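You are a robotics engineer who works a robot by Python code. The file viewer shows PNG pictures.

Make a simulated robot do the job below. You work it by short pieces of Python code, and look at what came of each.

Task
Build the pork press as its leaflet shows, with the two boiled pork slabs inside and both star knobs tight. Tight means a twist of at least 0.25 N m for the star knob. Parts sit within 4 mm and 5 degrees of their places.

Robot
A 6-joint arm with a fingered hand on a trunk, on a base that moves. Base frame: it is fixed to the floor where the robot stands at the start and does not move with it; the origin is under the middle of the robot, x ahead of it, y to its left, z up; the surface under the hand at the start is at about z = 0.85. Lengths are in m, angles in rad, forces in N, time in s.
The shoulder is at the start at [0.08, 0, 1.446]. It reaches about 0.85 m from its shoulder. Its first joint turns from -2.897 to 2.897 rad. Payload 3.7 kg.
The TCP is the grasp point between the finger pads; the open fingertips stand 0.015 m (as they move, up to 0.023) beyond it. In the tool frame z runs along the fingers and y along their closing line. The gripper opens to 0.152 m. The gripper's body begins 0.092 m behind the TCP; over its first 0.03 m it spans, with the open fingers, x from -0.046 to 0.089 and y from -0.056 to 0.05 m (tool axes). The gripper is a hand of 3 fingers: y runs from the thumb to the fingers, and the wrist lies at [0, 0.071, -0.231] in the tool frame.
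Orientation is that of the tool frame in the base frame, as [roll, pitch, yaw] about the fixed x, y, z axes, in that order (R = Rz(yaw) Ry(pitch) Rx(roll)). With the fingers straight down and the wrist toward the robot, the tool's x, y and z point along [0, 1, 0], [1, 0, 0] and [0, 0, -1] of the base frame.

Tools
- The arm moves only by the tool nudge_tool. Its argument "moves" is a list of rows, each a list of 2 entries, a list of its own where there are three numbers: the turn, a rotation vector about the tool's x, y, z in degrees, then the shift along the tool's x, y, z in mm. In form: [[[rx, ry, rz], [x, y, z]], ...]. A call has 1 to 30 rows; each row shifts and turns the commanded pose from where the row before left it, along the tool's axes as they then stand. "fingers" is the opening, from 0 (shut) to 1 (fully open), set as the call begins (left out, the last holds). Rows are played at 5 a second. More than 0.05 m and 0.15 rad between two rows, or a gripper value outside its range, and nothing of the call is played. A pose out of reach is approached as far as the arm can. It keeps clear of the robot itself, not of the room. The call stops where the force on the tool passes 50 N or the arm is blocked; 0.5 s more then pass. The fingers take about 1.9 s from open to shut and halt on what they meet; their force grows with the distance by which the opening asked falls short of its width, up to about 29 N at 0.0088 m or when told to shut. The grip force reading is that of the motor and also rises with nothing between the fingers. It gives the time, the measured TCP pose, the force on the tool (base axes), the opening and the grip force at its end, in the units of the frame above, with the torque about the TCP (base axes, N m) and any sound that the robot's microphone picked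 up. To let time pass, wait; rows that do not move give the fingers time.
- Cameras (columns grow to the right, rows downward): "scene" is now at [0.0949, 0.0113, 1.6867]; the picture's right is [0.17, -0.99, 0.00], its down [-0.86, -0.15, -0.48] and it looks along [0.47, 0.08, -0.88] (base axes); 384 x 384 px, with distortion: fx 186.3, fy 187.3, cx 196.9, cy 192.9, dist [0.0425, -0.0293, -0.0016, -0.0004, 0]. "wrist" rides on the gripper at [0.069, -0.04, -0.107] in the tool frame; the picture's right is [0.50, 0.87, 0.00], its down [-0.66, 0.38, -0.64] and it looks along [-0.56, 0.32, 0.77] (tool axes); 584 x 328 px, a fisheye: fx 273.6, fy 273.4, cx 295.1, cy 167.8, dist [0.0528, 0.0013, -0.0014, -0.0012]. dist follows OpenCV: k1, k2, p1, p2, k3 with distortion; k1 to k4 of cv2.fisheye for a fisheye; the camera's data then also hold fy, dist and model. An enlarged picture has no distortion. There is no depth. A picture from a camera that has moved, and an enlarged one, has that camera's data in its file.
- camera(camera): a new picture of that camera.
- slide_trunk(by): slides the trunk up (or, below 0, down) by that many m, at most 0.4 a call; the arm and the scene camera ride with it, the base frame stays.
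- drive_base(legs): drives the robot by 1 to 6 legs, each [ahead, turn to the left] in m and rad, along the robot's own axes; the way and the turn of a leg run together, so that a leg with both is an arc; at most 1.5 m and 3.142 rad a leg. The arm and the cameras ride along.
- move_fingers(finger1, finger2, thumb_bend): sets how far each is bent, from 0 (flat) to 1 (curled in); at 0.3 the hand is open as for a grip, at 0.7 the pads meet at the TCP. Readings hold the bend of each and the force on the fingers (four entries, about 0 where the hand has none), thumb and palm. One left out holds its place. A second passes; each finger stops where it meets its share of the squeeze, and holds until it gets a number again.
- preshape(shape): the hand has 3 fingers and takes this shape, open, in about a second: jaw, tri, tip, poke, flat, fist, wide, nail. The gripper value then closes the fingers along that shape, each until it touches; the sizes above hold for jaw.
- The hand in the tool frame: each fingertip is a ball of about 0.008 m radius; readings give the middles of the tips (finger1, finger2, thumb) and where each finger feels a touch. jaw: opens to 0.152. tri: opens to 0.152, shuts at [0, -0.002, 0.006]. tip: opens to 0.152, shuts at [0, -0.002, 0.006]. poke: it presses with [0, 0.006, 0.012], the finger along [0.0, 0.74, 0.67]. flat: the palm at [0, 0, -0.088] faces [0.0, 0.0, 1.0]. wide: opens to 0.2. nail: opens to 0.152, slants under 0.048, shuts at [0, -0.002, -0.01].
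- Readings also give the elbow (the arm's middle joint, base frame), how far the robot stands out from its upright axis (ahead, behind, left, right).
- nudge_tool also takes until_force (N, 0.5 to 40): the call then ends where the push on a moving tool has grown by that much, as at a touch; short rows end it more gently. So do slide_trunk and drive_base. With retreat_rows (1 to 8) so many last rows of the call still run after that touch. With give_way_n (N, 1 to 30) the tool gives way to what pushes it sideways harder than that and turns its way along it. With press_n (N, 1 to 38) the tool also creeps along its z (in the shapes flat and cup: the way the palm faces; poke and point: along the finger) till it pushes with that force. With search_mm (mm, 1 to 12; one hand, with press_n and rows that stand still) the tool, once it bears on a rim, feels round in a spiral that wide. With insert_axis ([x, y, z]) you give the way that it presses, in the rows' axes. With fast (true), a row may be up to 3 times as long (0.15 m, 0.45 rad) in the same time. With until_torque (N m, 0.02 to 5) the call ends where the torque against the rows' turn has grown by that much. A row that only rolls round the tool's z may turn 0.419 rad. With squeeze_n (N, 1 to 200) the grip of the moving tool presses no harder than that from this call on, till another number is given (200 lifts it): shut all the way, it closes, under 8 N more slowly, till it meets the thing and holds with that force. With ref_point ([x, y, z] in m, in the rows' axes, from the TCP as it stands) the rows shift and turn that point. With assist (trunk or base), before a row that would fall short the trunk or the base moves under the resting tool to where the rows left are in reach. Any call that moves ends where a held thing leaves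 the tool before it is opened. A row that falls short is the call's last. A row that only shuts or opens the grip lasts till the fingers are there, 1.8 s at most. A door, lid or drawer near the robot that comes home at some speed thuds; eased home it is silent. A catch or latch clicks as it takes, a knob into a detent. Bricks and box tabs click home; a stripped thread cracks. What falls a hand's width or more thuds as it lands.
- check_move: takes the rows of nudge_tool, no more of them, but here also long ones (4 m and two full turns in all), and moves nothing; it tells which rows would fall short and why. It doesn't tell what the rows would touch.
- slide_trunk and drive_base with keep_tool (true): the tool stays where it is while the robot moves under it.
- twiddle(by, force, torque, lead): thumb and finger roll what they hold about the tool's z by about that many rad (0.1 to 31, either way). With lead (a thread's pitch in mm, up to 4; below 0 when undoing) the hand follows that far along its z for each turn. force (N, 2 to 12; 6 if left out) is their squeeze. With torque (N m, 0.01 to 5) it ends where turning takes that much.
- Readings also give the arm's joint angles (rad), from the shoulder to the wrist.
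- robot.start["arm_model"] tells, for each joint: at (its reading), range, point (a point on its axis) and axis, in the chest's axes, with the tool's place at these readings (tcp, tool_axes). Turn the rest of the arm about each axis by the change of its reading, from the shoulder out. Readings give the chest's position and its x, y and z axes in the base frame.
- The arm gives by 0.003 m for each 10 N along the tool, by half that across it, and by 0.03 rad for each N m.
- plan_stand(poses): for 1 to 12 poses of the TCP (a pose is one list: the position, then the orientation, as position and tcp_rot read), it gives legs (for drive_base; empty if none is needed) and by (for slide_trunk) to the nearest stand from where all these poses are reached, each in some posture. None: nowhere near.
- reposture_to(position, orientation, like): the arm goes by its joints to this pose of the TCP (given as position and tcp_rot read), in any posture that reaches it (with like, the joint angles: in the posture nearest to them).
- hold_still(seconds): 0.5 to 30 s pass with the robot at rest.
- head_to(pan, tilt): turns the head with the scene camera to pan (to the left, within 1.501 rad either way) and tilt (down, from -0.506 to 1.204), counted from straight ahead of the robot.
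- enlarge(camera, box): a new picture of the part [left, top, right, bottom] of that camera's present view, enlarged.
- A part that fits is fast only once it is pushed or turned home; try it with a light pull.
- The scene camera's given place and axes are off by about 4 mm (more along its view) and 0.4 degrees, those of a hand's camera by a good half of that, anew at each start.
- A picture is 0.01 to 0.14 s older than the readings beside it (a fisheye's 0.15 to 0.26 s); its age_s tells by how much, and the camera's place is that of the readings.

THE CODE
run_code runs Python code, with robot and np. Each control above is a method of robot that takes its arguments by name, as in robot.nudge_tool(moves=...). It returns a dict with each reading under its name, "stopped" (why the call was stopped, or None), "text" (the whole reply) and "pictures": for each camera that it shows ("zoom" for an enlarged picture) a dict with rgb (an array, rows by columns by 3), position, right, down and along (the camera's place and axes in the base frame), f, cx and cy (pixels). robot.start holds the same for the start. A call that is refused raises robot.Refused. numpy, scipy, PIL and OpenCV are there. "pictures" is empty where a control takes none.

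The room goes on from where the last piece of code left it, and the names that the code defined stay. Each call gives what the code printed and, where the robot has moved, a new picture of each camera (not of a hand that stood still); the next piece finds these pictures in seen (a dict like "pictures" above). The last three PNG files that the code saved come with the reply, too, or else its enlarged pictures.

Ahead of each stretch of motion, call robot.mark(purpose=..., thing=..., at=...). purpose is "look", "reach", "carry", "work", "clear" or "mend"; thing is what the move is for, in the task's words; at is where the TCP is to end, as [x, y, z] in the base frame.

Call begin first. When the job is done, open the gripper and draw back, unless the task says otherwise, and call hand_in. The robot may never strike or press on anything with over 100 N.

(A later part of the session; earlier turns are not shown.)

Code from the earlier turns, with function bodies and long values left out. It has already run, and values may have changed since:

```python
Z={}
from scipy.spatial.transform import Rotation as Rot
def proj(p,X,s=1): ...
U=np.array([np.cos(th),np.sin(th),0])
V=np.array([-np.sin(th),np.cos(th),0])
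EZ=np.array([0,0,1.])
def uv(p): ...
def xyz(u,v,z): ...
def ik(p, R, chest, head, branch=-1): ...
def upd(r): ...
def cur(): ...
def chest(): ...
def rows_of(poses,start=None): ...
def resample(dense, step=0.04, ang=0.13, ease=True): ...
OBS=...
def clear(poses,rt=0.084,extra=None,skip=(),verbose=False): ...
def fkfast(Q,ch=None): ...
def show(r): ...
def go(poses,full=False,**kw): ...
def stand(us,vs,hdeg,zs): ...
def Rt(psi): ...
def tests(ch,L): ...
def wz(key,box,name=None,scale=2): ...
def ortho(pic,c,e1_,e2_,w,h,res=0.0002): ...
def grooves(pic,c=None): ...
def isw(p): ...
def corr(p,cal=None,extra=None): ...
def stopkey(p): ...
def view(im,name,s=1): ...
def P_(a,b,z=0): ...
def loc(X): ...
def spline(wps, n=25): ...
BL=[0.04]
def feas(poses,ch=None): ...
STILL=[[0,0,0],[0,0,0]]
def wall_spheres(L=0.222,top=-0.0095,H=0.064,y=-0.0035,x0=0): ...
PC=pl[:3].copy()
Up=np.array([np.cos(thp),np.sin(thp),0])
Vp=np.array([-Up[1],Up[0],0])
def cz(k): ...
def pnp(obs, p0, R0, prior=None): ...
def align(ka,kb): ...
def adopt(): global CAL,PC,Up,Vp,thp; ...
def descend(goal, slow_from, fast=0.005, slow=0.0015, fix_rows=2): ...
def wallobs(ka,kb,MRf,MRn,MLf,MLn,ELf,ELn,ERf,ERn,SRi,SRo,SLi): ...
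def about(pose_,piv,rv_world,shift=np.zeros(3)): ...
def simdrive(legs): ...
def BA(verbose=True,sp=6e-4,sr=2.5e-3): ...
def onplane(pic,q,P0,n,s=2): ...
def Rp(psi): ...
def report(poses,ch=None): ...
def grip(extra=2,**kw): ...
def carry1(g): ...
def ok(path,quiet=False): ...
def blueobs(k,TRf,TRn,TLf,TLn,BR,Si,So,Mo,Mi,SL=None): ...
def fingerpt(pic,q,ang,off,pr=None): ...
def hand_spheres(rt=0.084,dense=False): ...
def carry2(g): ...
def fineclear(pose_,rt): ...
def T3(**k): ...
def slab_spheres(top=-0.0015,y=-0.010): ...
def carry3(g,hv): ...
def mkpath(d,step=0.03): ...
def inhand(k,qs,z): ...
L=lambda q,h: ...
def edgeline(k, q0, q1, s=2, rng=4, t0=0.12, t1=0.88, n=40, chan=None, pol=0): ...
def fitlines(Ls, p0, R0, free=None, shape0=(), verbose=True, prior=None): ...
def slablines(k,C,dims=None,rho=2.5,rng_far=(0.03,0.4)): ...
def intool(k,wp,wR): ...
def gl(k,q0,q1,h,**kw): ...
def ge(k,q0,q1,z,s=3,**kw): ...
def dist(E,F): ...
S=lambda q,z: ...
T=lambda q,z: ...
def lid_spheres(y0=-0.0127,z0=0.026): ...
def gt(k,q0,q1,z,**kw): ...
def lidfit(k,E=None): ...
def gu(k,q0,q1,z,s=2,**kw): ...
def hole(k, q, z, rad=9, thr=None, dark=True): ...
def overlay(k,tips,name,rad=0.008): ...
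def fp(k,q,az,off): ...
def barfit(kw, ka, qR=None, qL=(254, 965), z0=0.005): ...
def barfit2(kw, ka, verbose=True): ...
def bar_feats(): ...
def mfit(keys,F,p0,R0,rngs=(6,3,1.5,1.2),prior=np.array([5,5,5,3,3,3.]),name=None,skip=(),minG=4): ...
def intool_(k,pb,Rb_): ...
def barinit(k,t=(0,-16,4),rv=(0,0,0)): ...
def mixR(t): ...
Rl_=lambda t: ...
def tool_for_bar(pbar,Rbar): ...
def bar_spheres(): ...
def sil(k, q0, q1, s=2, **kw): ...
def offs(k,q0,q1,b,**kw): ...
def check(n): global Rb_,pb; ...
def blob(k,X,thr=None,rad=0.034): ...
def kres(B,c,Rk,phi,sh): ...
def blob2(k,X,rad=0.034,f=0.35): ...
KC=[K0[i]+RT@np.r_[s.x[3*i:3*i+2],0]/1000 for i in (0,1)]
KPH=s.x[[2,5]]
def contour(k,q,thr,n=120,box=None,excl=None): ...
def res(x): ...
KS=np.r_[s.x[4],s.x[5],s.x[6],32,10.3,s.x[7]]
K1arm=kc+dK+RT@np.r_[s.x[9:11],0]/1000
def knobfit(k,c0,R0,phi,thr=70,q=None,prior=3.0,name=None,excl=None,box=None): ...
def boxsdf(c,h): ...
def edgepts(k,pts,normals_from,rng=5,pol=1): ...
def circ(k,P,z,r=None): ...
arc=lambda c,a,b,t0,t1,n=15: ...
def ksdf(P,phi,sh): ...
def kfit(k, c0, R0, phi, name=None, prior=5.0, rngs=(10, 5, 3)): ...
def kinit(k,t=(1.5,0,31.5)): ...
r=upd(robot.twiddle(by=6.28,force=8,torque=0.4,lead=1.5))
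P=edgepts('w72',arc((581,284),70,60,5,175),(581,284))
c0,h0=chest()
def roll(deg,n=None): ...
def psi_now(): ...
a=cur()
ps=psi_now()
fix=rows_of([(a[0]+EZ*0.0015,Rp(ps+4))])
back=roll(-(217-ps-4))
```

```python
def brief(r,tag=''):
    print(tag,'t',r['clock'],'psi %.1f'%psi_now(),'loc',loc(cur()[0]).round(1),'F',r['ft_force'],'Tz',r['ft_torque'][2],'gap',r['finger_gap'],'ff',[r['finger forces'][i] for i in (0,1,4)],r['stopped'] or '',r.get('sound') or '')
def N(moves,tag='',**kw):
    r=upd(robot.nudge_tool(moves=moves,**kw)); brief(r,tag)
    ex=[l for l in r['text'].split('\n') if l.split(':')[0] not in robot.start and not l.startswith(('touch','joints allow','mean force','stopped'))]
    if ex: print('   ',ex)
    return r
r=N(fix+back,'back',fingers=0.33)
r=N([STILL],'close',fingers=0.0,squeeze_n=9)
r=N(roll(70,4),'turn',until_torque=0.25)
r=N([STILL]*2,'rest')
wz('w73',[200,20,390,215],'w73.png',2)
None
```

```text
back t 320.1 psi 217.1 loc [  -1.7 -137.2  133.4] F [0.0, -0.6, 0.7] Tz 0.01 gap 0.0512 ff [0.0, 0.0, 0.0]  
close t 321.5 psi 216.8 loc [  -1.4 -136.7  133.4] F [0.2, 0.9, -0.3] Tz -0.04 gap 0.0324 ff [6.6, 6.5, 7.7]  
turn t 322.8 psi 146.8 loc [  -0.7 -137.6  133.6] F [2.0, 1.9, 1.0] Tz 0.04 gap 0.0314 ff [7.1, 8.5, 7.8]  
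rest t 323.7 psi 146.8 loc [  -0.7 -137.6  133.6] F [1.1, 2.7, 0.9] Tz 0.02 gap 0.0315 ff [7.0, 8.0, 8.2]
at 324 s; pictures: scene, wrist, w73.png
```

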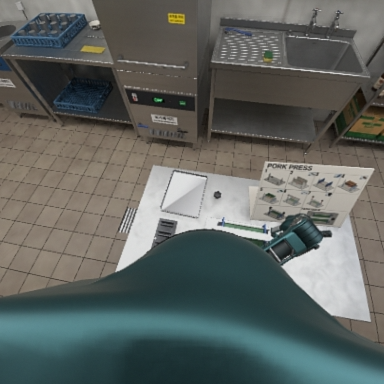

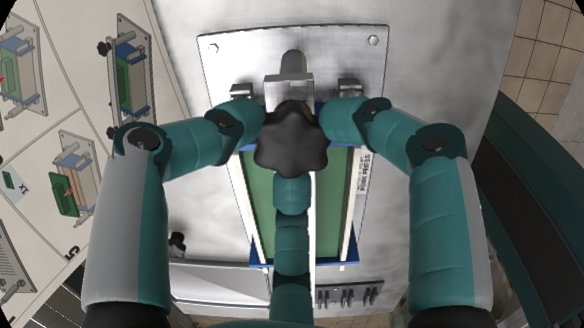

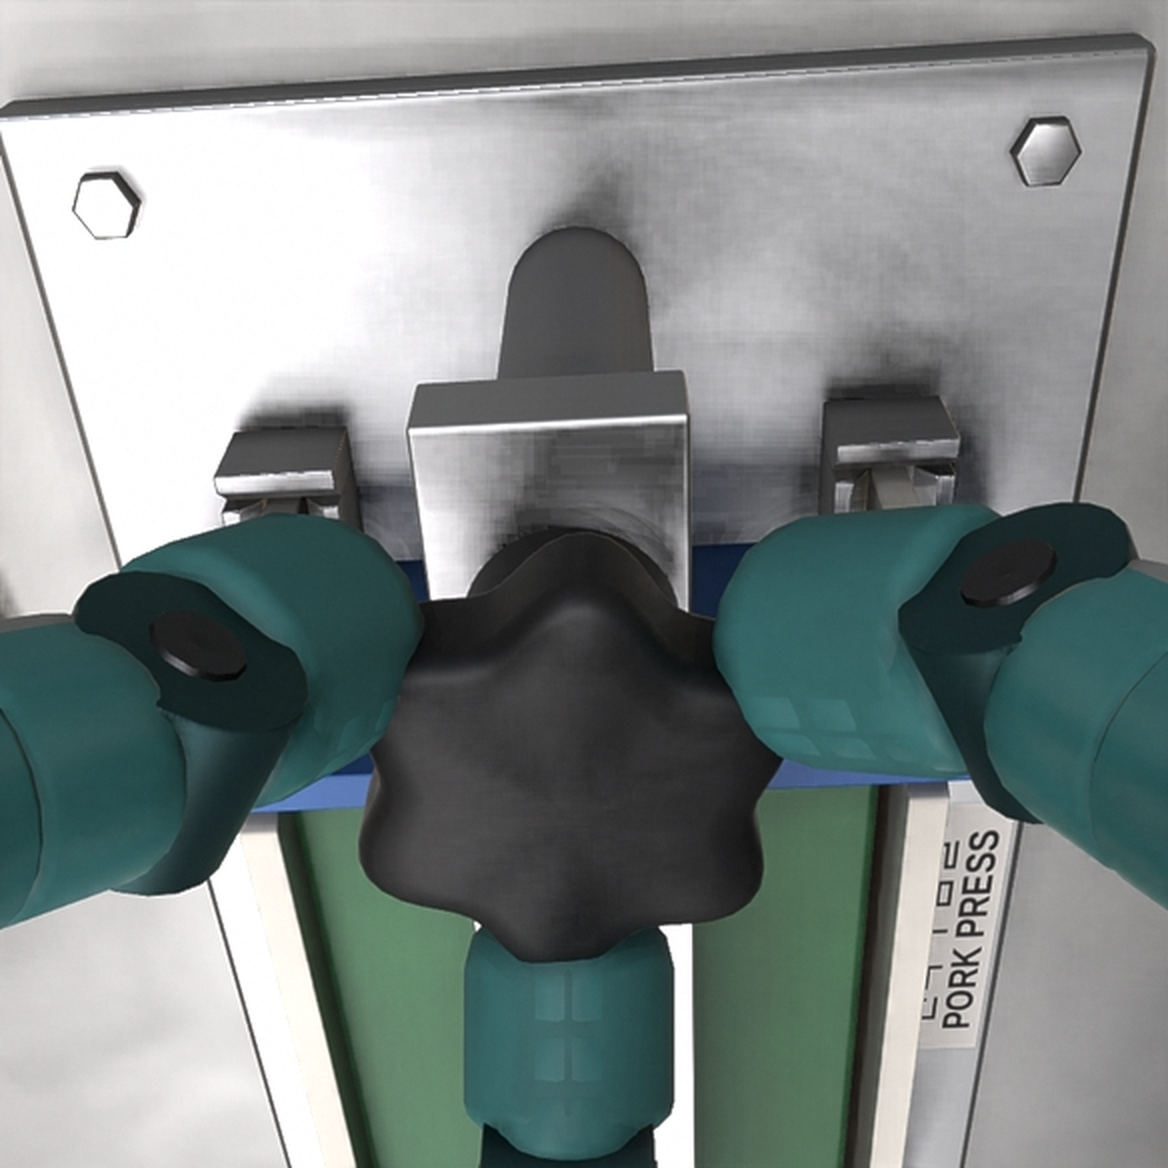

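```python
def strokes(n,amp,shift=None,tq=0.25,nrows=4,sq=9):
    for i in range(n):
        rows=[STILL]+roll(-amp,3 if amp<=70 else 4)
        if shift is not None and i==0:
            R=cur()[1]@Rot.from_rotvec([0,0,np.radians(-amp)]).as_matrix(); rows.append([[0,0,0],[float(x) for x in R.T@shift*1000]])
        r=N(rows,'back',fingers=0.32)
        if r['stopped']: return r
        r=N([STILL]+roll(amp,nrows),'turn',fingers=0.0,squeeze_n=sq,until_torque=tq)
        if r['stopped'] or abs(r['ft_torque'][2])>0.15: return r
    return r
def kheight(k,t=(0,0,30),name='a.png'):
    wz(k,[200,20,390,215]); c0_,R0_=kinit(k,t)
    # lobe angle from the brightness-free outline: try a few starts
    c=cz(k); g=Z[k]['rgb'].astype(float); dark=(g.max(2)-g.min(2)<12)&(g.mean(2)<75); best=[]
    for ph in np.radians(np.arange(0,60,4)):
        t_=np.linspace(0,6.283,90); sc=0
        for dr,sg in ((-1.0,1),(1.5,-1)):
            rr=KS[0]+KS[1]*np.cos(6*(t_-ph))+dr; q=proj(c,c0_+np.c_[rr*np.cos(t_),rr*np.sin(t_),29.5+0*t_]@R0_.T/1000).round().astype(int)
            sc+=sg*dark[q[:,1],q[:,0]].sum()
        best.append((sc,ph))
    ph=max(best)[1]; cc,Rk=kfit(k,c0_,R0_,ph,name=name,rngs=(14,8,5,3),prior=0.5)
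    d=Rk@np.array([np.cos(ph),np.sin(ph),0]); print(' lobe angle in box mod 60: %.1f'%(np.degrees(np.arctan2(d@Vp,d@Up))%60))
    return cc
r=strokes(5,70,shift=Up*0.0008-EZ*0.001)
cc=kheight('w74')
```

```text
back t 326.0 psi 216.9 loc [  -0.2 -137.6  133.2] F [0.9, -0.3, 0.5] Tz -0.01 gap 0.0483 ff [0.0, 0.0, 0.1]  
turn t 328.9 psi 147.2 loc [   0.  -137.3  132.9] F [0.9, -4.2, 0.2] Tz 0.01 gap 0.0315 ff [6.4, 6.9, 10.1]  
back t 331.7 psi 217.0 loc [   0.3 -137.2  132.4] F [0.2, 0.1, 0.1] Tz 0.04 gap 0.0485 ff [0.1, 0.1, 0.1]  
turn t 333.5 psi 147.0 loc [   0.5 -137.9  132.7] F [-2.3, 0.6, -0.6] Tz 0.04 gap 0.0341 ff [6.5, 6.6, 6.2]  
back t 335.8 psi 217.1 loc [   0.4 -137.6  133.3] F [0.4, -0.1, -0.4] Tz -0.01 gap 0.0489 ff [0.0, 0.0, 0.0]  
turn t 337.6 psi 146.7 loc [  -1.6 -136.1  131.7] F [-2.3, 2.0, -0.7] Tz 0.03 gap 0.0343 ff [6.5, 7.3, 5.4]  
back t 339.8 psi 216.9 loc [   0.  -137.3  133. ] F [0.2, -0.5, -0.1] Tz 0.0 gap 0.0492 ff [0.0, 0.1, 0.0]  
turn t 342.2 psi 146.7 loc [   0.5 -136.7  131.1] F [-1.3, 1.8, -0.2] Tz 0.04 gap 0.0345 ff [7.0, 7.7, 5.6]  
back t 344.5 psi 216.9 loc [   0.9 -136.5  131.6] F [-0.2, -0.7, -0.7] Tz -0.01 gap 0.0498 ff [0.0, 0.1, 0.1]  
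turn t 347.3 psi 146.8 loc [   0.6 -137.   130.9] F [0.6, 0.2, 0.5] Tz 0.02 gap 0.0344 ff [4.6, 4.7, 4.4]  
n 41 fit 0.02 sd [0.19 0.13 0.37 0.27 0.25 0.55] 
 bottom in tool [-0.4   0.09 28.65] top [-0.36  0.05 -3.35] 
 bottom in box [   0.71 -136.67  102.23] top [   0.72 -136.64  134.23] lean a,b deg [0.01 0.05] dphi 3.6
 lobe angle in box mod 60: 8.4
at 347 s; pictures: scene, wrist, a.png
```

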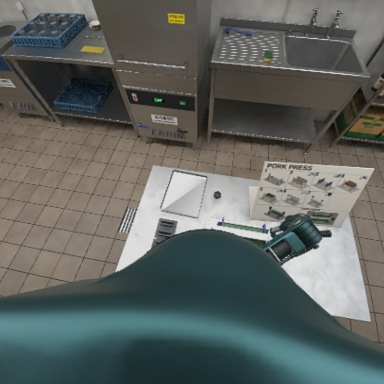

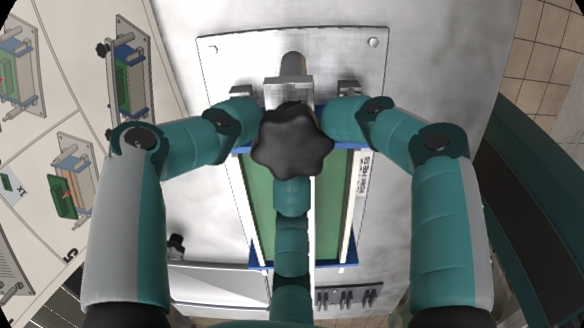

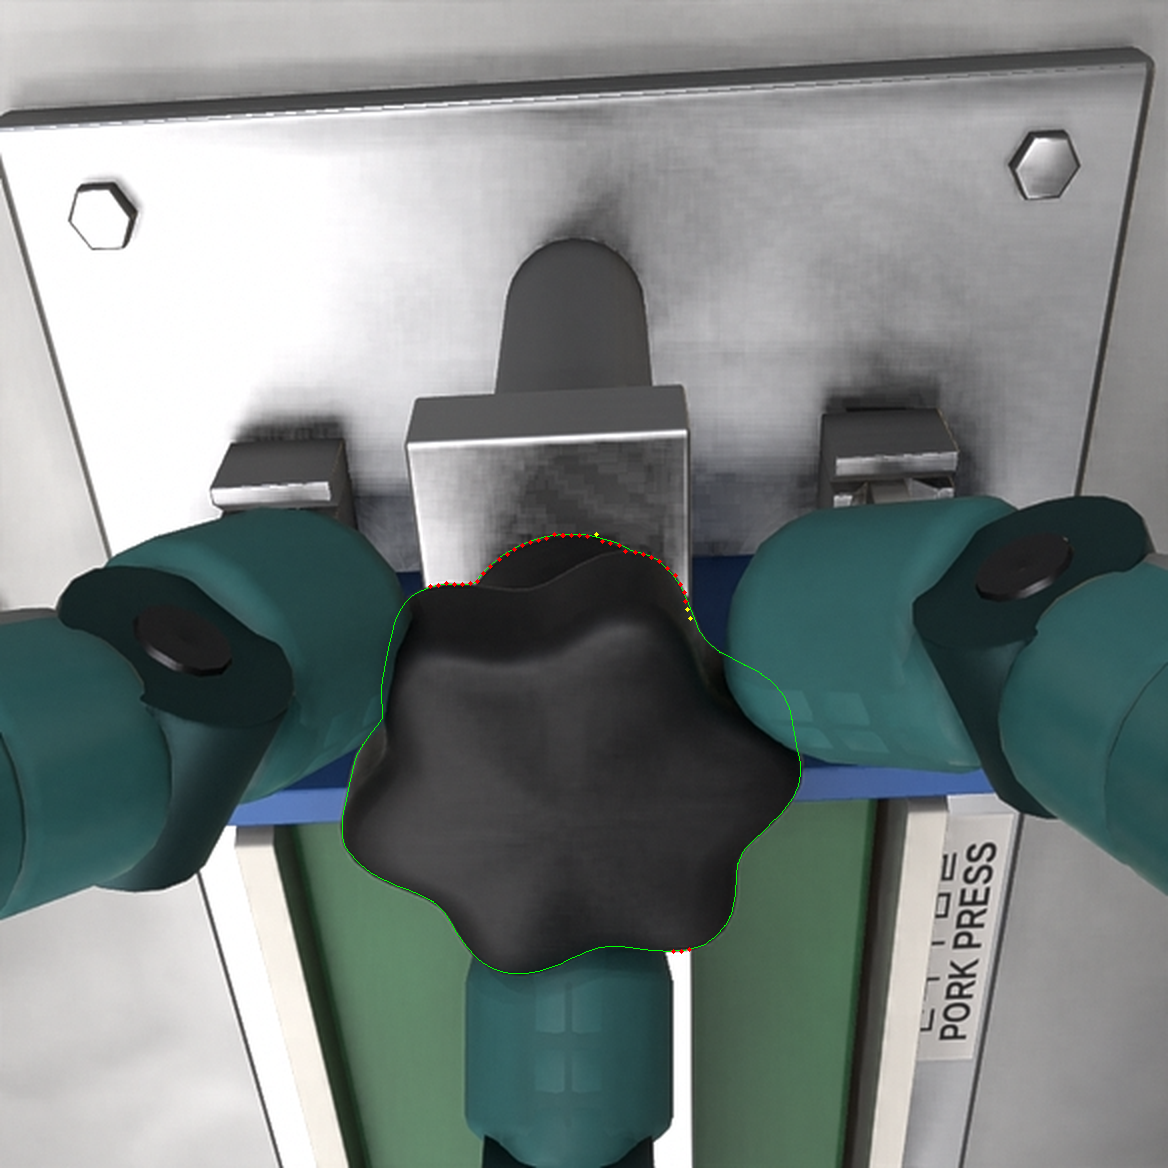

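```python
r=strokes(10,70)
cc=kheight('w75',t=(0,0,31))
```

```text
back t 349.5 psi 217.1 loc [   0.6 -137.8  133.5] F [0.2, -0.6, 0.0] Tz 0.01 gap 0.0488 ff [0.0, 0.0, 0.0]  
turn t 351.4 psi 146.8 loc [  -0.5 -137.4  133.4] F [-0.1, 2.3, 0.2] Tz 0.04 gap 0.036 ff [5.3, 6.2, 5.3]  
back t 354.2 psi 217.0 loc [   1.5 -137.3  133.6] F [0.1, 0.3, -0.9] Tz -0.02 gap 0.0499 ff [0.0, 0.0, 0.0]  
turn t 356.5 psi 146.7 loc [  -0.7 -137.3  132.1] F [-0.4, 0.6, -0.5] Tz 0.04 gap 0.0368 ff [3.4, 4.1, 3.7]  
back t 358.7 psi 217.0 loc [   0.1 -137.3  132.5] F [-0.3, -0.5, -1.1] Tz -0.03 gap 0.0496 ff [0.0, 0.1, 0.0]  
turn t 360.6 psi 146.8 loc [   0.5 -134.9  130.7] F [-1.7, 0.7, 0.5] Tz 0.03 gap 0.0363 ff [5.3, 6.4, 4.8]  
back t 362.7 psi 217.0 loc [   2.3 -138.2  132.4] F [0.6, 0.8, -0.7] Tz 0.0 gap 0.0483 ff [0.0, 0.0, 0.1]  
turn t 364.6 psi 146.8 loc [  -0.  -138.1  132.6] F [-2.7, 0.1, -0.8] Tz 0.06 gap 0.0344 ff [7.4, 6.1, 5.4]  
back t 366.9 psi 217.0 loc [  -1.  -137.6  132.3] F [0.2, -0.2, 0.2] Tz 0.0 gap 0.0469 ff [0.0, 0.0, 0.0]  
turn t 368.9 psi 146.8 loc [   0.3 -137.1  132. ] F [-0.1, 1.7, 0.3] Tz 0.0 gap 0.0322 ff [6.5, 8.0, 7.2]  
back t 371.2 psi 216.9 loc [  -0.5 -137.8  133.5] F [0.0, -0.7, 1.0] Tz 0.02 gap 0.048 ff [0.0, 0.0, 0.1]  
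turn t 373.2 psi 146.8 loc [  -0.2 -137.1  131.8] F [0.7, 0.9, 0.6] Tz -0.01 gap 0.032 ff [5.1, 6.9, 6.4]  
back t 375.5 psi 216.9 loc [   0.1 -137.6  133.8] F [-0.5, -0.1, 0.3] Tz -0.02 gap 0.0476 ff [0.0, 0.0, 0.0]  
turn t 377.3 psi 146.6 loc [  -1.2 -136.8  132.6] F [-1.6, 1.0, -0.2] Tz 0.04 gap 0.0298 ff [7.4, 8.0, 8.5]  
back t 379.8 psi 216.9 loc [   0.8 -138.1  132.8] F [-0.2, 0.2, -0.1] Tz -0.01 gap 0.0479 ff [0.0, 0.1, 0.0]  
turn t 382.1 psi 146.7 loc [   0.3 -137.2  133. ] F [-2.0, -0.5, -0.9] Tz 0.07 gap 0.0312 ff [7.4, 6.4, 7.6]  
back t 384.2 psi 216.9 loc [   0.7 -136.5  134.3] F [-0.2, -0.4, 0.2] Tz -0.03 gap 0.0483 ff [0.1, 0.1, 0.1]  
turn t 386.1 psi 146.7 loc [   1.  -137.8  133.2] F [-0.3, 1.1, -0.2] Tz 0.04 gap 0.0339 ff [5.9, 6.2, 7.0]  
back t 388.2 psi 217.0 loc [   2.2 -137.6  132.2] F [-1.0, 0.2, 0.5] Tz -0.01 gap 0.0488 ff [0.0, 0.0, 0.1]  
turn t 390.5 psi 146.9 loc [   0.2 -138.8  131.8] F [-2.2, 1.5, -0.1] Tz 0.03 gap 0.0354 ff [7.1, 5.8, 6.1]  
n 42 fit 0.02 sd [0.34 0.17 0.73 0.34 0.45 0.89] 
 bottom in tool [-2.01  0.35 31.96] top [-2.16  0.61 -0.04] 
 bottom in box [   0.97 -136.92   99.83] top [   0.87 -136.64  131.82] lean a,b deg [-0.18  0.49] dphi 4.6
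 lobe angle in box mod 60: 9.5
at 390 s; pictures: scene, wrist, a.png
```

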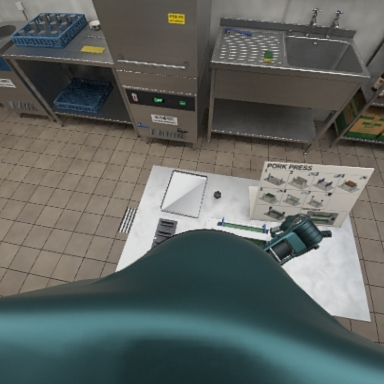

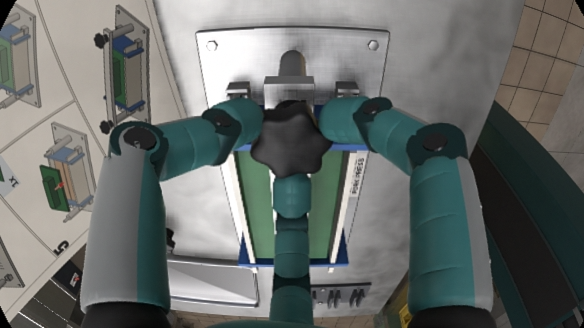

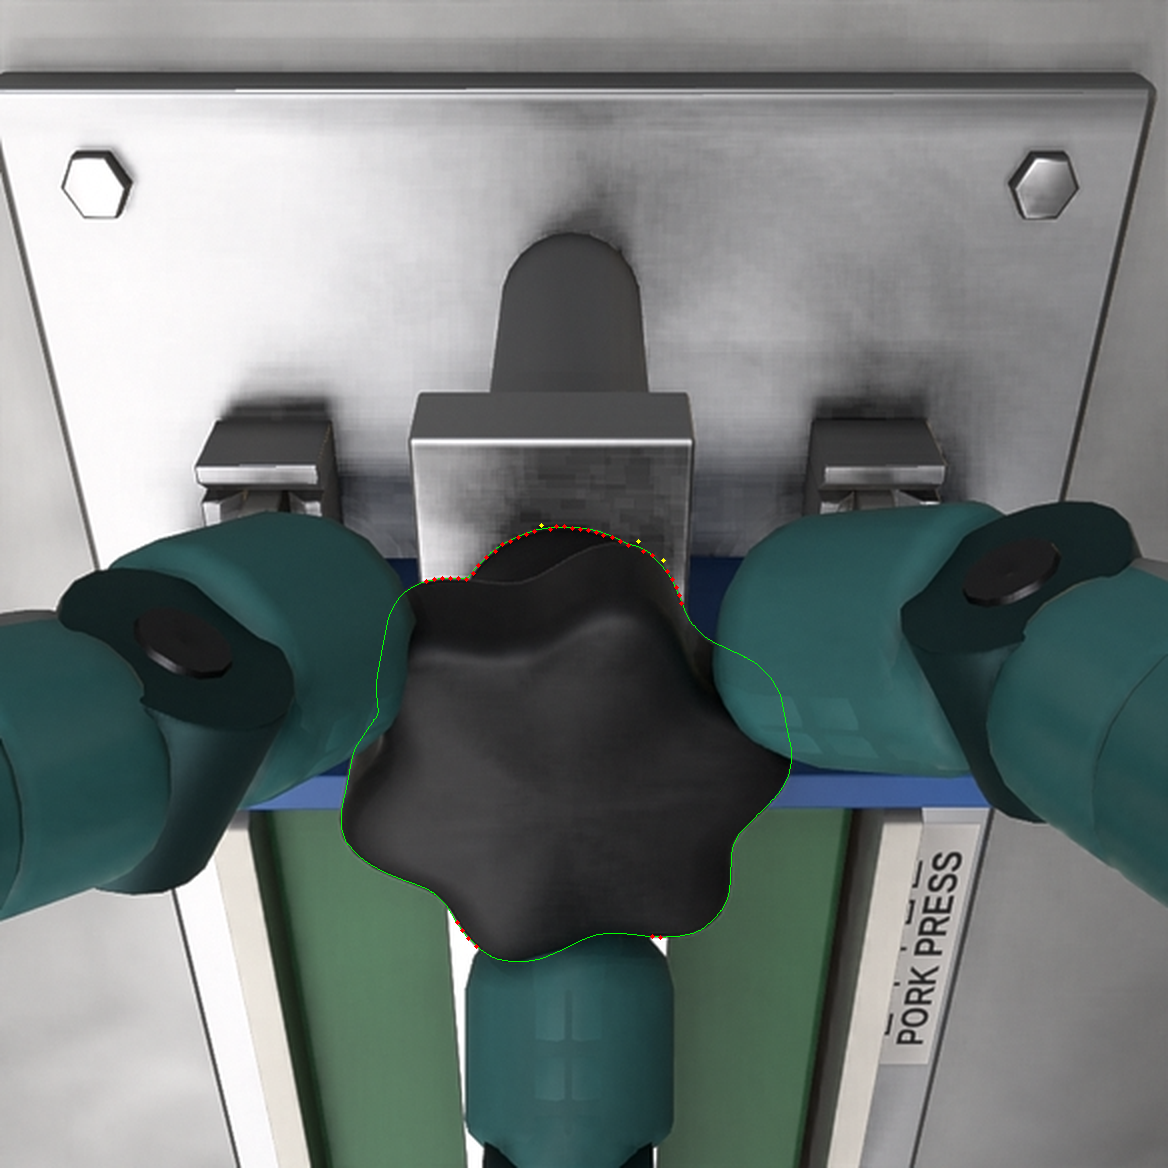

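```python
r=strokes(12,70,shift=-EZ*0.0015,tq=0.2)
r=N([STILL]*3,'rest'); print(r['ft_torque'],r.get('touch'))
cc=kheight('w76',t=(0,0,32))
```

```text
back t 392.8 psi 217.1 loc [  -0.3 -138.5  130.8] F [-0.3, 0.0, -0.4] Tz 0.0 gap 0.0492 ff [0.1, 0.1, 0.1]  
turn t 394.6 psi 146.6 loc [  -0.7 -136.9  130.3] F [-2.4, 1.0, 0.3] Tz 0.01 gap 0.0373 ff [6.2, 6.0, 4.5]  
back t 396.9 psi 216.8 loc [   1.2 -138.   131.6] F [-0.7, 0.4, 0.7] Tz -0.04 gap 0.0493 ff [0.0, 0.1, 0.0]  
turn t 399.4 psi 146.9 loc [  -1.  -136.9  130. ] F [-0.2, -1.6, -1.2] Tz 0.01 gap 0.0355 ff [3.1, 2.8, 4.2]  
back t 402.2 psi 216.7 loc [  -0.3 -136.9  131.2] F [0.1, 0.0, 0.7] Tz -0.02 gap 0.0488 ff [0.1, 0.0, 0.0]  
turn t 404.6 psi 146.6 loc [  -1.4 -137.7  130. ] F [-2.5, 0.7, -0.1] Tz 0.04 gap 0.035 ff [7.1, 6.4, 5.4]  
back t 406.8 psi 217.0 loc [  -1.2 -136.2  132.4] F [-0.1, 0.7, 0.8] Tz 0.01 gap 0.0479 ff [0.0, 0.0, 0.0]  
turn t 409.4 psi 146.9 loc [   0.3 -137.6  130.2] F [-0.4, -1.5, 0.3] Tz 0.02 gap 0.0347 ff [5.9, 5.5, 5.8]  
back t 412.0 psi 216.6 loc [   0.5 -138.   130.6] F [0.0, -0.1, -1.2] Tz 0.0 gap 0.0491 ff [0.0, 0.1, 0.1]  
turn t 414.3 psi 171.1 loc [   0.1 -137.9  130.4] F [0.6, 2.2, 0.0] Tz -0.21 gap 0.0326 ff [6.8, 9.3, 7.1] stopped in row 5: the torque grew by the amount asked; the commanded pose is now the measured one 
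rest t 415.0 psi 170.7 loc [   0.1 -137.7  130.4] F [1.4, -0.5, 0.3] Tz -0.21 gap 0.0326 ff [7.1, 8.6, 7.3]  
[0.02, 0.03, -0.21] [[0.0152, 0.0083, 0.0054], [-0.0145, 0.0092, 0.0062], [-0.0001, -0.0178, 0.0063]]
n 87 fit 0.01 sd [0.11 0.11 0.14 0.25 0.23 0.23] 
 bottom in tool [-1.11  0.15 32.27] top [-1.27  0.18  0.27] 
 bottom in box [  -0.   -136.38   98.12] top [   0.12 -136.4   130.12] lean a,b deg [ 0.21 -0.03] dphi 2.0
 lobe angle in box mod 60: 50.7
at 415 s; pictures: scene, wrist, a.png
```

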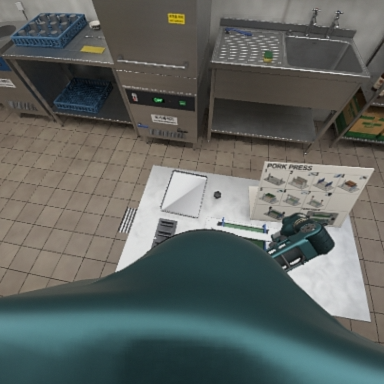

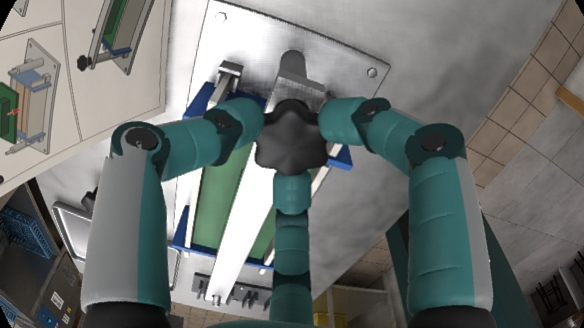

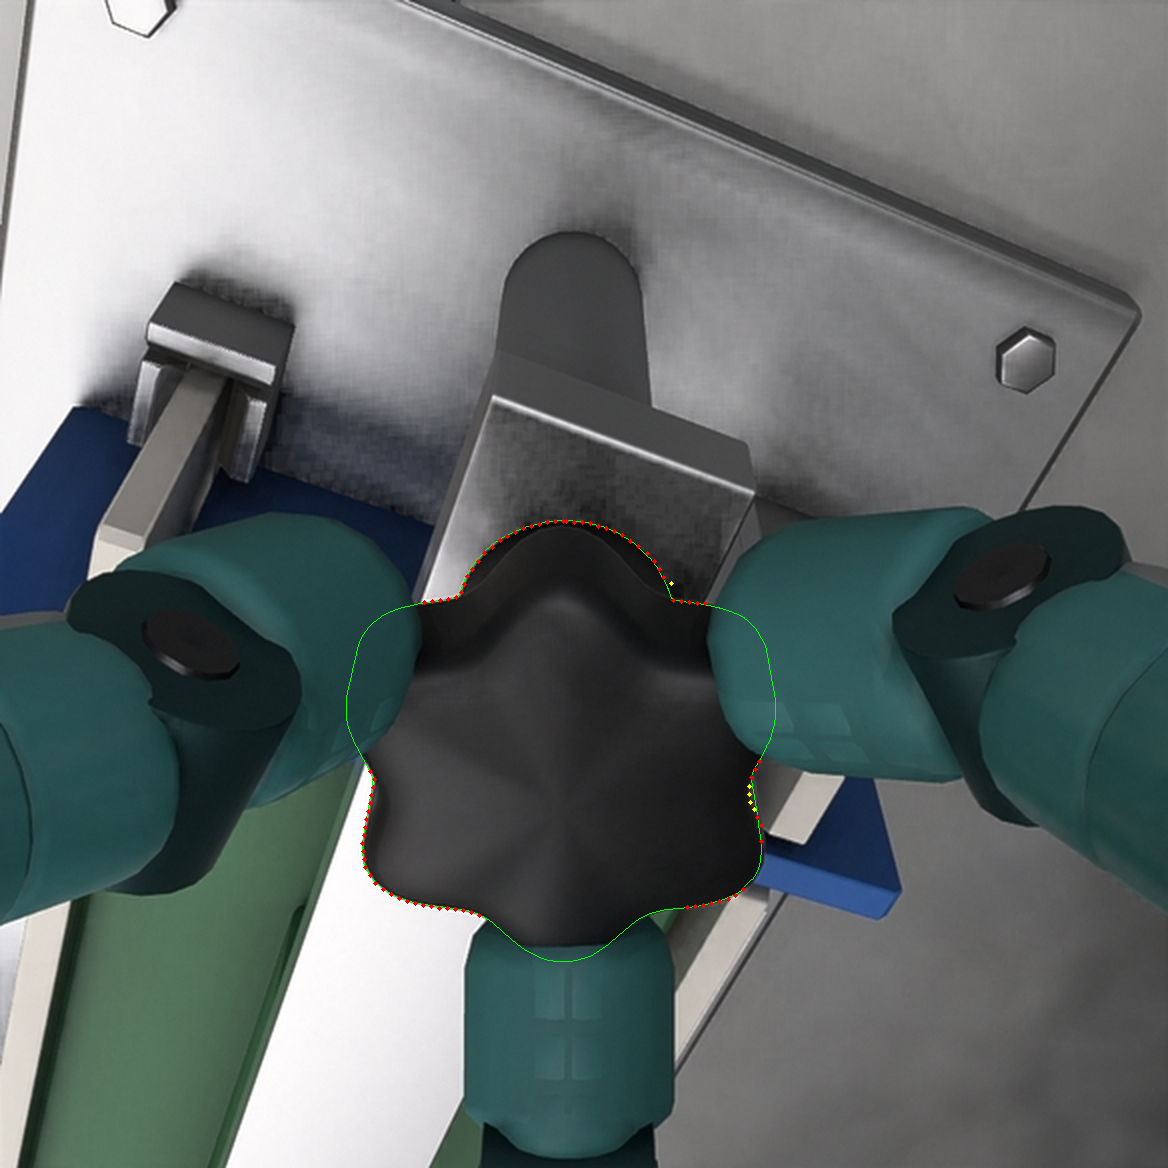

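```python
r=N([STILL]*3,'squeeze',fingers=0.0,squeeze_n=22)
t0=-r['ft_torque'][2]; room=psi_now()-146
r=N(roll(room,int(np.ceil(room/2.5))),'tighten',until_torque=float(max(0.1,0.43-t0)))
r=N([STILL]*3,'rest'); print(r['ft_torque'],r.get('touch'))
cc=kheight('w77',t=(-1,0,32))
```

```text
squeeze t 416.2 psi 170.8 loc [   0.2 -137.8  130.1] F [1.5, 0.4, 0.2] Tz -0.26 gap 0.0327 ff [17.8, 18.1, 18.2]  
tighten t 417.4 psi 166.7 loc [   0.2 -137.9  130. ] F [-0.4, 0.0, 0.1] Tz 0.14 gap 0.0327 ff [18.4, 18.9, 18.8] stopped in row 4: the torque grew by the amount asked; the commanded pose is now the measured one 
rest t 418.0 psi 166.7 loc [   0.2 -137.9  130. ] F [-0.1, -0.6, 0.3] Tz 0.18 gap 0.0327 ff [18.5, 18.8, 18.9]  
[0.0, 0.02, 0.18] [[0.0152, 0.0088, 0.0046], [-0.0163, 0.0092, 0.0048], [-0.0009, -0.0187, 0.0059]]
n 69 fit 0.02 sd [0.11 0.08 0.18 0.24 0.28 0.37] 
 bottom in tool [-1.37 -0.47 30.93] top [-1.55 -0.34 -1.07] 
 bottom in box [   0.79 -136.36   99.06] top [   0.92 -136.44  131.06] lean a,b deg [ 0.24 -0.14] dphi 1.1
 lobe angle in box mod 60: 49.8
at 418 s; pictures: scene, wrist, a.png
```

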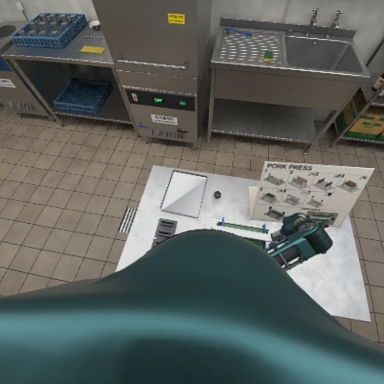

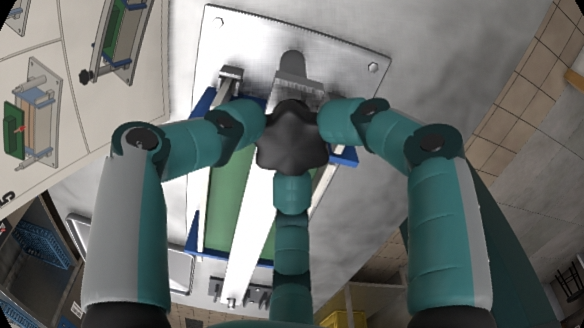

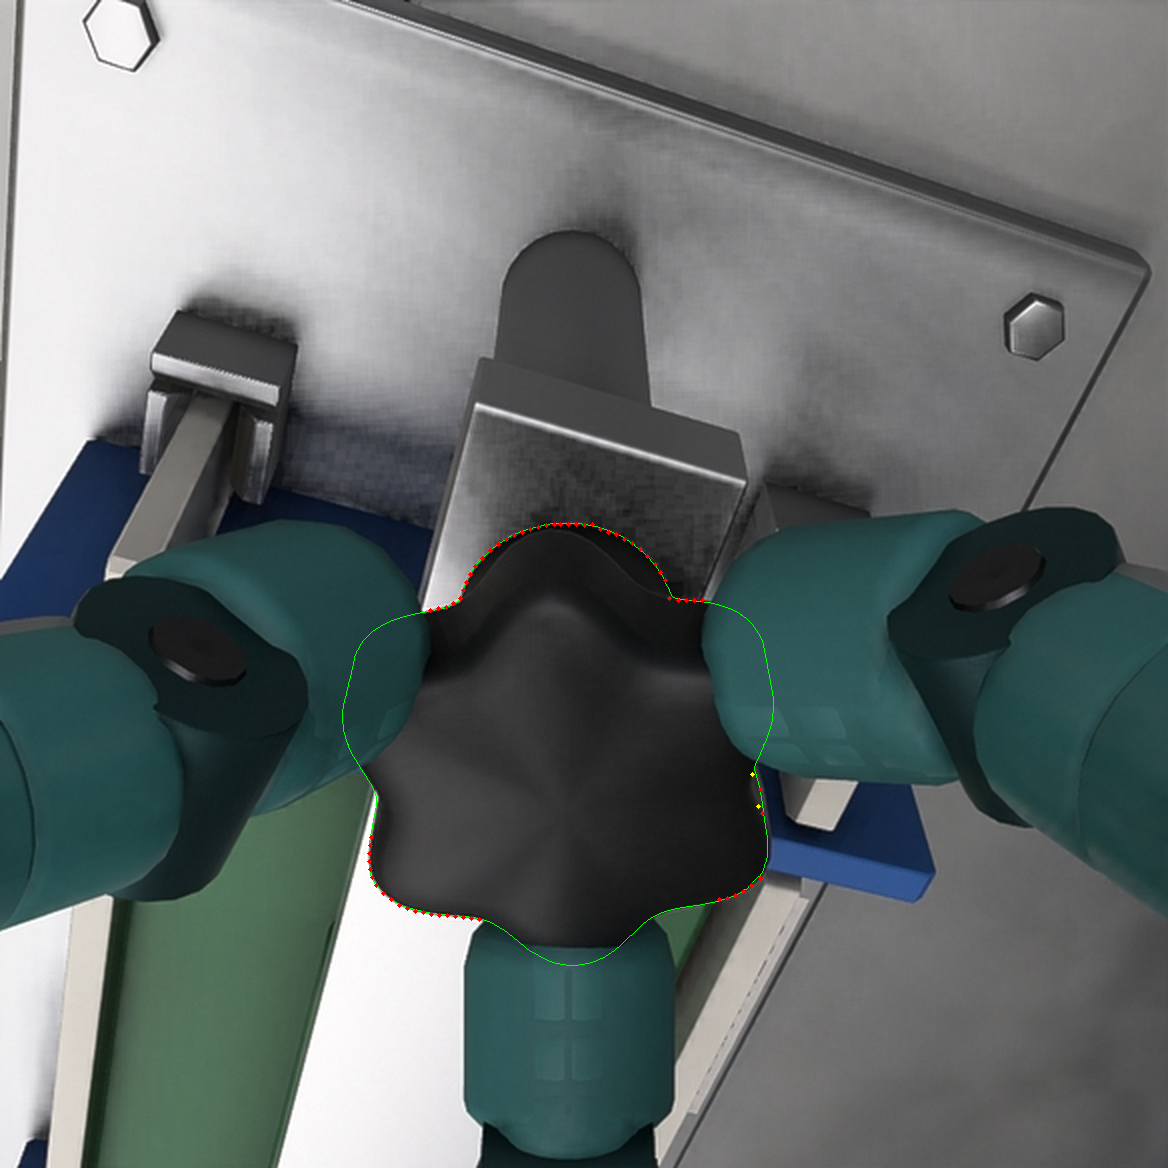

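```python
room=psi_now()-146
r=N(roll(room,int(np.ceil(room/2.0))),'tighten',until_torque=0.27)
r=N([STILL]*3,'rest'); print(r['ft_torque'],r.get('touch'))
cc=kheight('w78',t=(-1,0,32))
```

```text
tighten t 419.1 psi 164.2 loc [   0.2 -137.9  129.9] F [0.1, 0.7, 1.3] Tz 0.16 gap 0.0327 ff [18.3, 19.1, 19.0] stopped in row 4: the torque grew by the amount asked; the commanded pose is now the measured one 
rest t 419.8 psi 164.0 loc [   0.2 -137.8  130. ] F [-0.3, 1.2, -0.1] Tz 0.18 gap 0.0327 ff [18.7, 18.8, 19.2]  
[0.0, 0.0, 0.18] [[0.0149, 0.0093, 0.0048], [-0.0158, 0.0091, 0.0052], [0.0003, -0.018, 0.0052]]
n 62 fit 0.02 sd [0.12 0.09 0.22 0.29 0.31 0.47] 
 bottom in tool [-0.56 -0.13 31.59] top [-0.85 -0.08 -0.41] 
 bottom in box [   0.28 -136.97   98.4 ] top [   0.52 -136.97  130.39] lean a,b deg [ 0.42 -0.  ] dphi -2.7
 lobe angle in box mod 60: 47.3
at 420 s; pictures: scene, wrist, a.png
```

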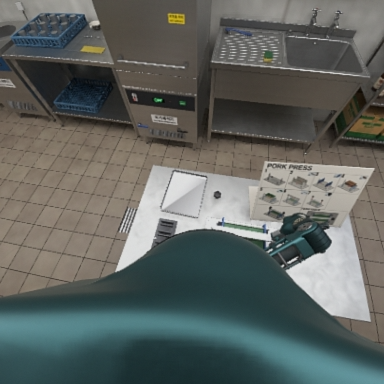

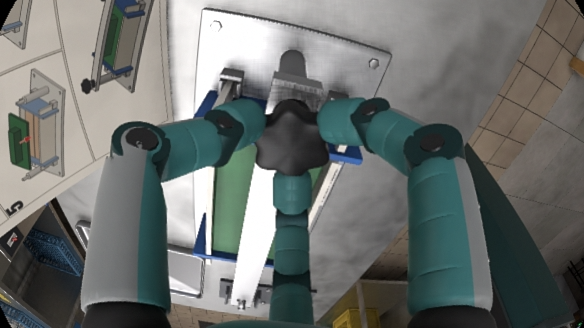

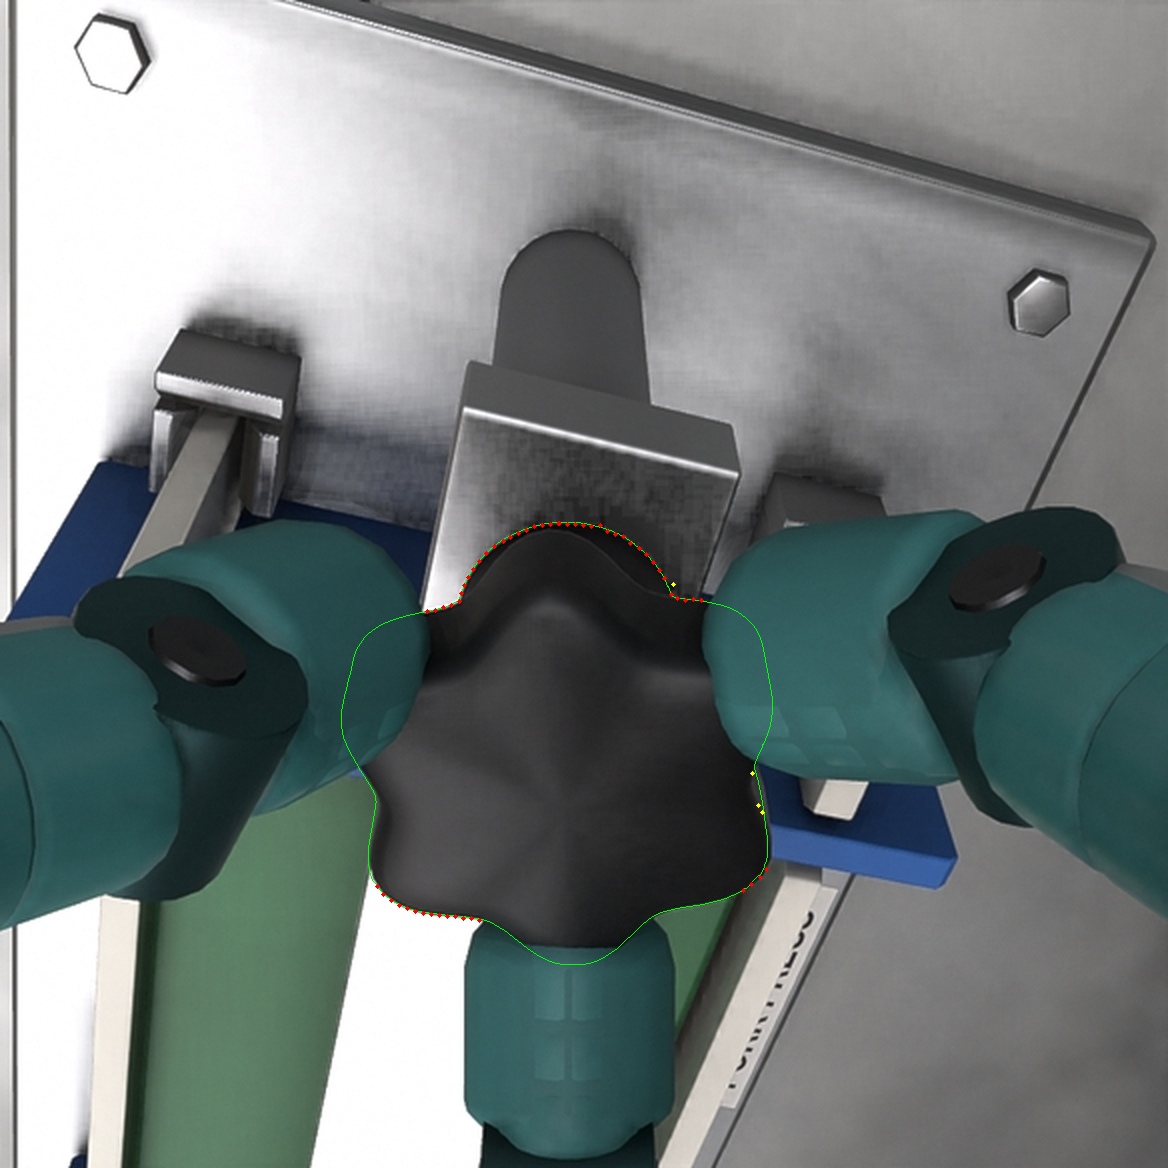

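```python
for i in range(7):
    if psi_now()<148: break
    r=N(roll(2.0,1)+[STILL]*2,'step')
    if r['ft_torque'][2]>=0.42: break
cc=kheight('w79',t=(-1,0,32))
```

```text
step t 420.5 psi 162.0 loc [   0.2 -137.8  129.9] F [-0.6, 0.2, -0.4] Tz 0.47 gap 0.0327 ff [19.3, 19.5, 19.8]  
n 56 fit 0.01 sd [0.13 0.09 0.22 0.29 0.28 0.47] 
 bottom in tool [ 0.01  0.02 30.84] top [-0.12  0.17 -1.15] 
 bottom in box [  -0.   -137.47   99.04] top [   0.09 -137.6   131.04] lean a,b deg [ 0.17 -0.24] dphi -1.2
 lobe angle in box mod 60: 46.8
at 421 s; pictures: scene, wrist, a.png
```

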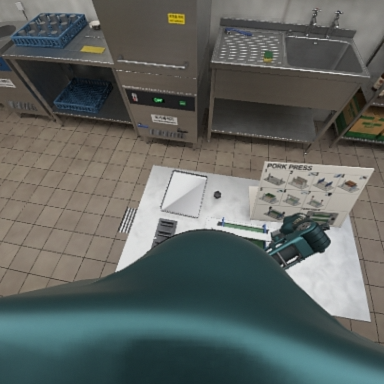

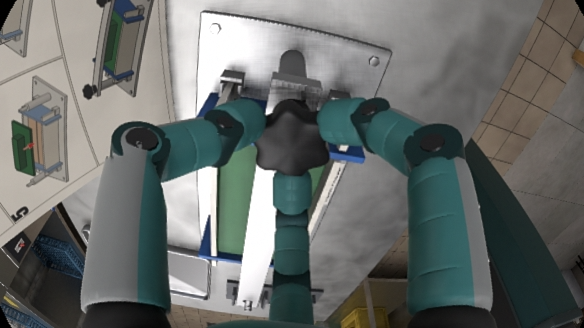

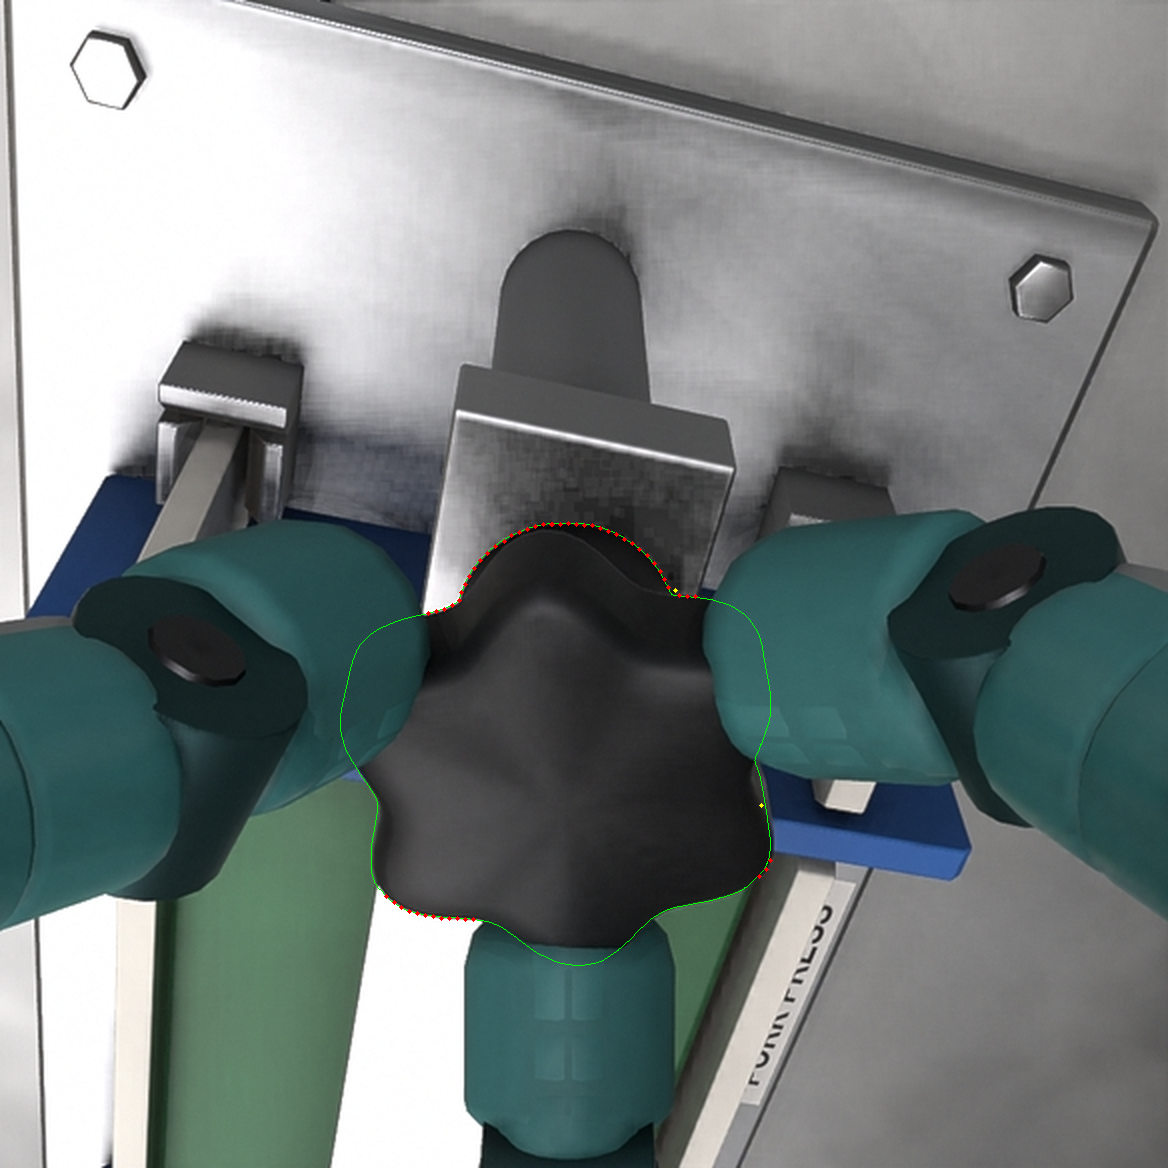

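```python
c0,h0=chest()
for back in (0,0.1,0.15,0.2):
    c=c0-back*U; o=[]
    for ps in range(185,291,5):
        q,m,dr=ik(P_(0,0.1375,0.132),Rp(ps),c,h0)
        if m>0.08 and dr>0.005: o.append(ps)
    print(back,o[0],o[-1],[round(ik(P_(0,0.1375,z),Rp(245),c,h0)[1],2) for z in (0.132,0.16,0.19)])
print(uv(K1arm)); tests((c0,h0),{'k1':(0.726,0.386,[0.882,0.915,1.03],238)})
OBS['knobR']=boxsdf(P_(0,-0.1375,0.114),np.array([0.021,0.021,0.016]))
OBS['knobs']=boxsdf(np.r_[KC[0][:2],0.868],np.array([0.021,0.021,0.016]))
a=cur(); Rg=Rt(240+np.degrees(KPH[0])); kp=np.r_[KC[0][:2],0.884]+0.0015*U+0.0005*V
BL[0]=0.05
wps=[a,(a[0]+EZ*0.055,a[1]),(xyz(0.57,0.29,1.04),Rt(200)),(kp+EZ*0.11-0.01*U,Rg),(kp+EZ*0.030,Rg)]
d=spline(wps); print(clear(d[12:],rt=0.041))
path=resample(d,0.03,0.12); print(len(path),feas(path)); ok(path+[(kp-EZ*0.003,Rg)])
```

```text
0 190 250 [np.float64(0.14), np.float64(0.06), np.float64(-0.03)]
0.1 190 260 [np.float64(0.24), np.float64(0.16), np.float64(0.08)]
0.15 190 265 [np.float64(0.3), np.float64(0.23), np.float64(0.15)]
0.2 190 280 [np.float64(0.39), np.float64(0.31), np.float64(0.24)]
[0.7269 0.3861 0.8505]
k1     m0.80 dr0.034 q5 -1.20 q6 1.76 | m0.69 dr0.054 q5 -1.32 q6 1.86 | m0.35 dr0.113 q5 -1.66 q6 2.12
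{'table': (0.0435, 160), 'leaflet': (0.0579, 160), 'postR': (0.0349, 0), 'postL': (0.078, 85), 'rack': (0.2157, 160), 'clips': (0.0959, 160), 'wallF': (0.0735, 0), 'wallN': (0.0731, 0), 'blueL': (0.0774, 100), 'blueR': (0.0641, 0), 'knobs': (0.0186, 160), 'bar': (0.0305, 0), 'knobR': (0.0039, 0)}
17 (np.float64(0.302), np.float64(0.0533))
every row is in reach
at 421 s; pictures: scene, wrist
```

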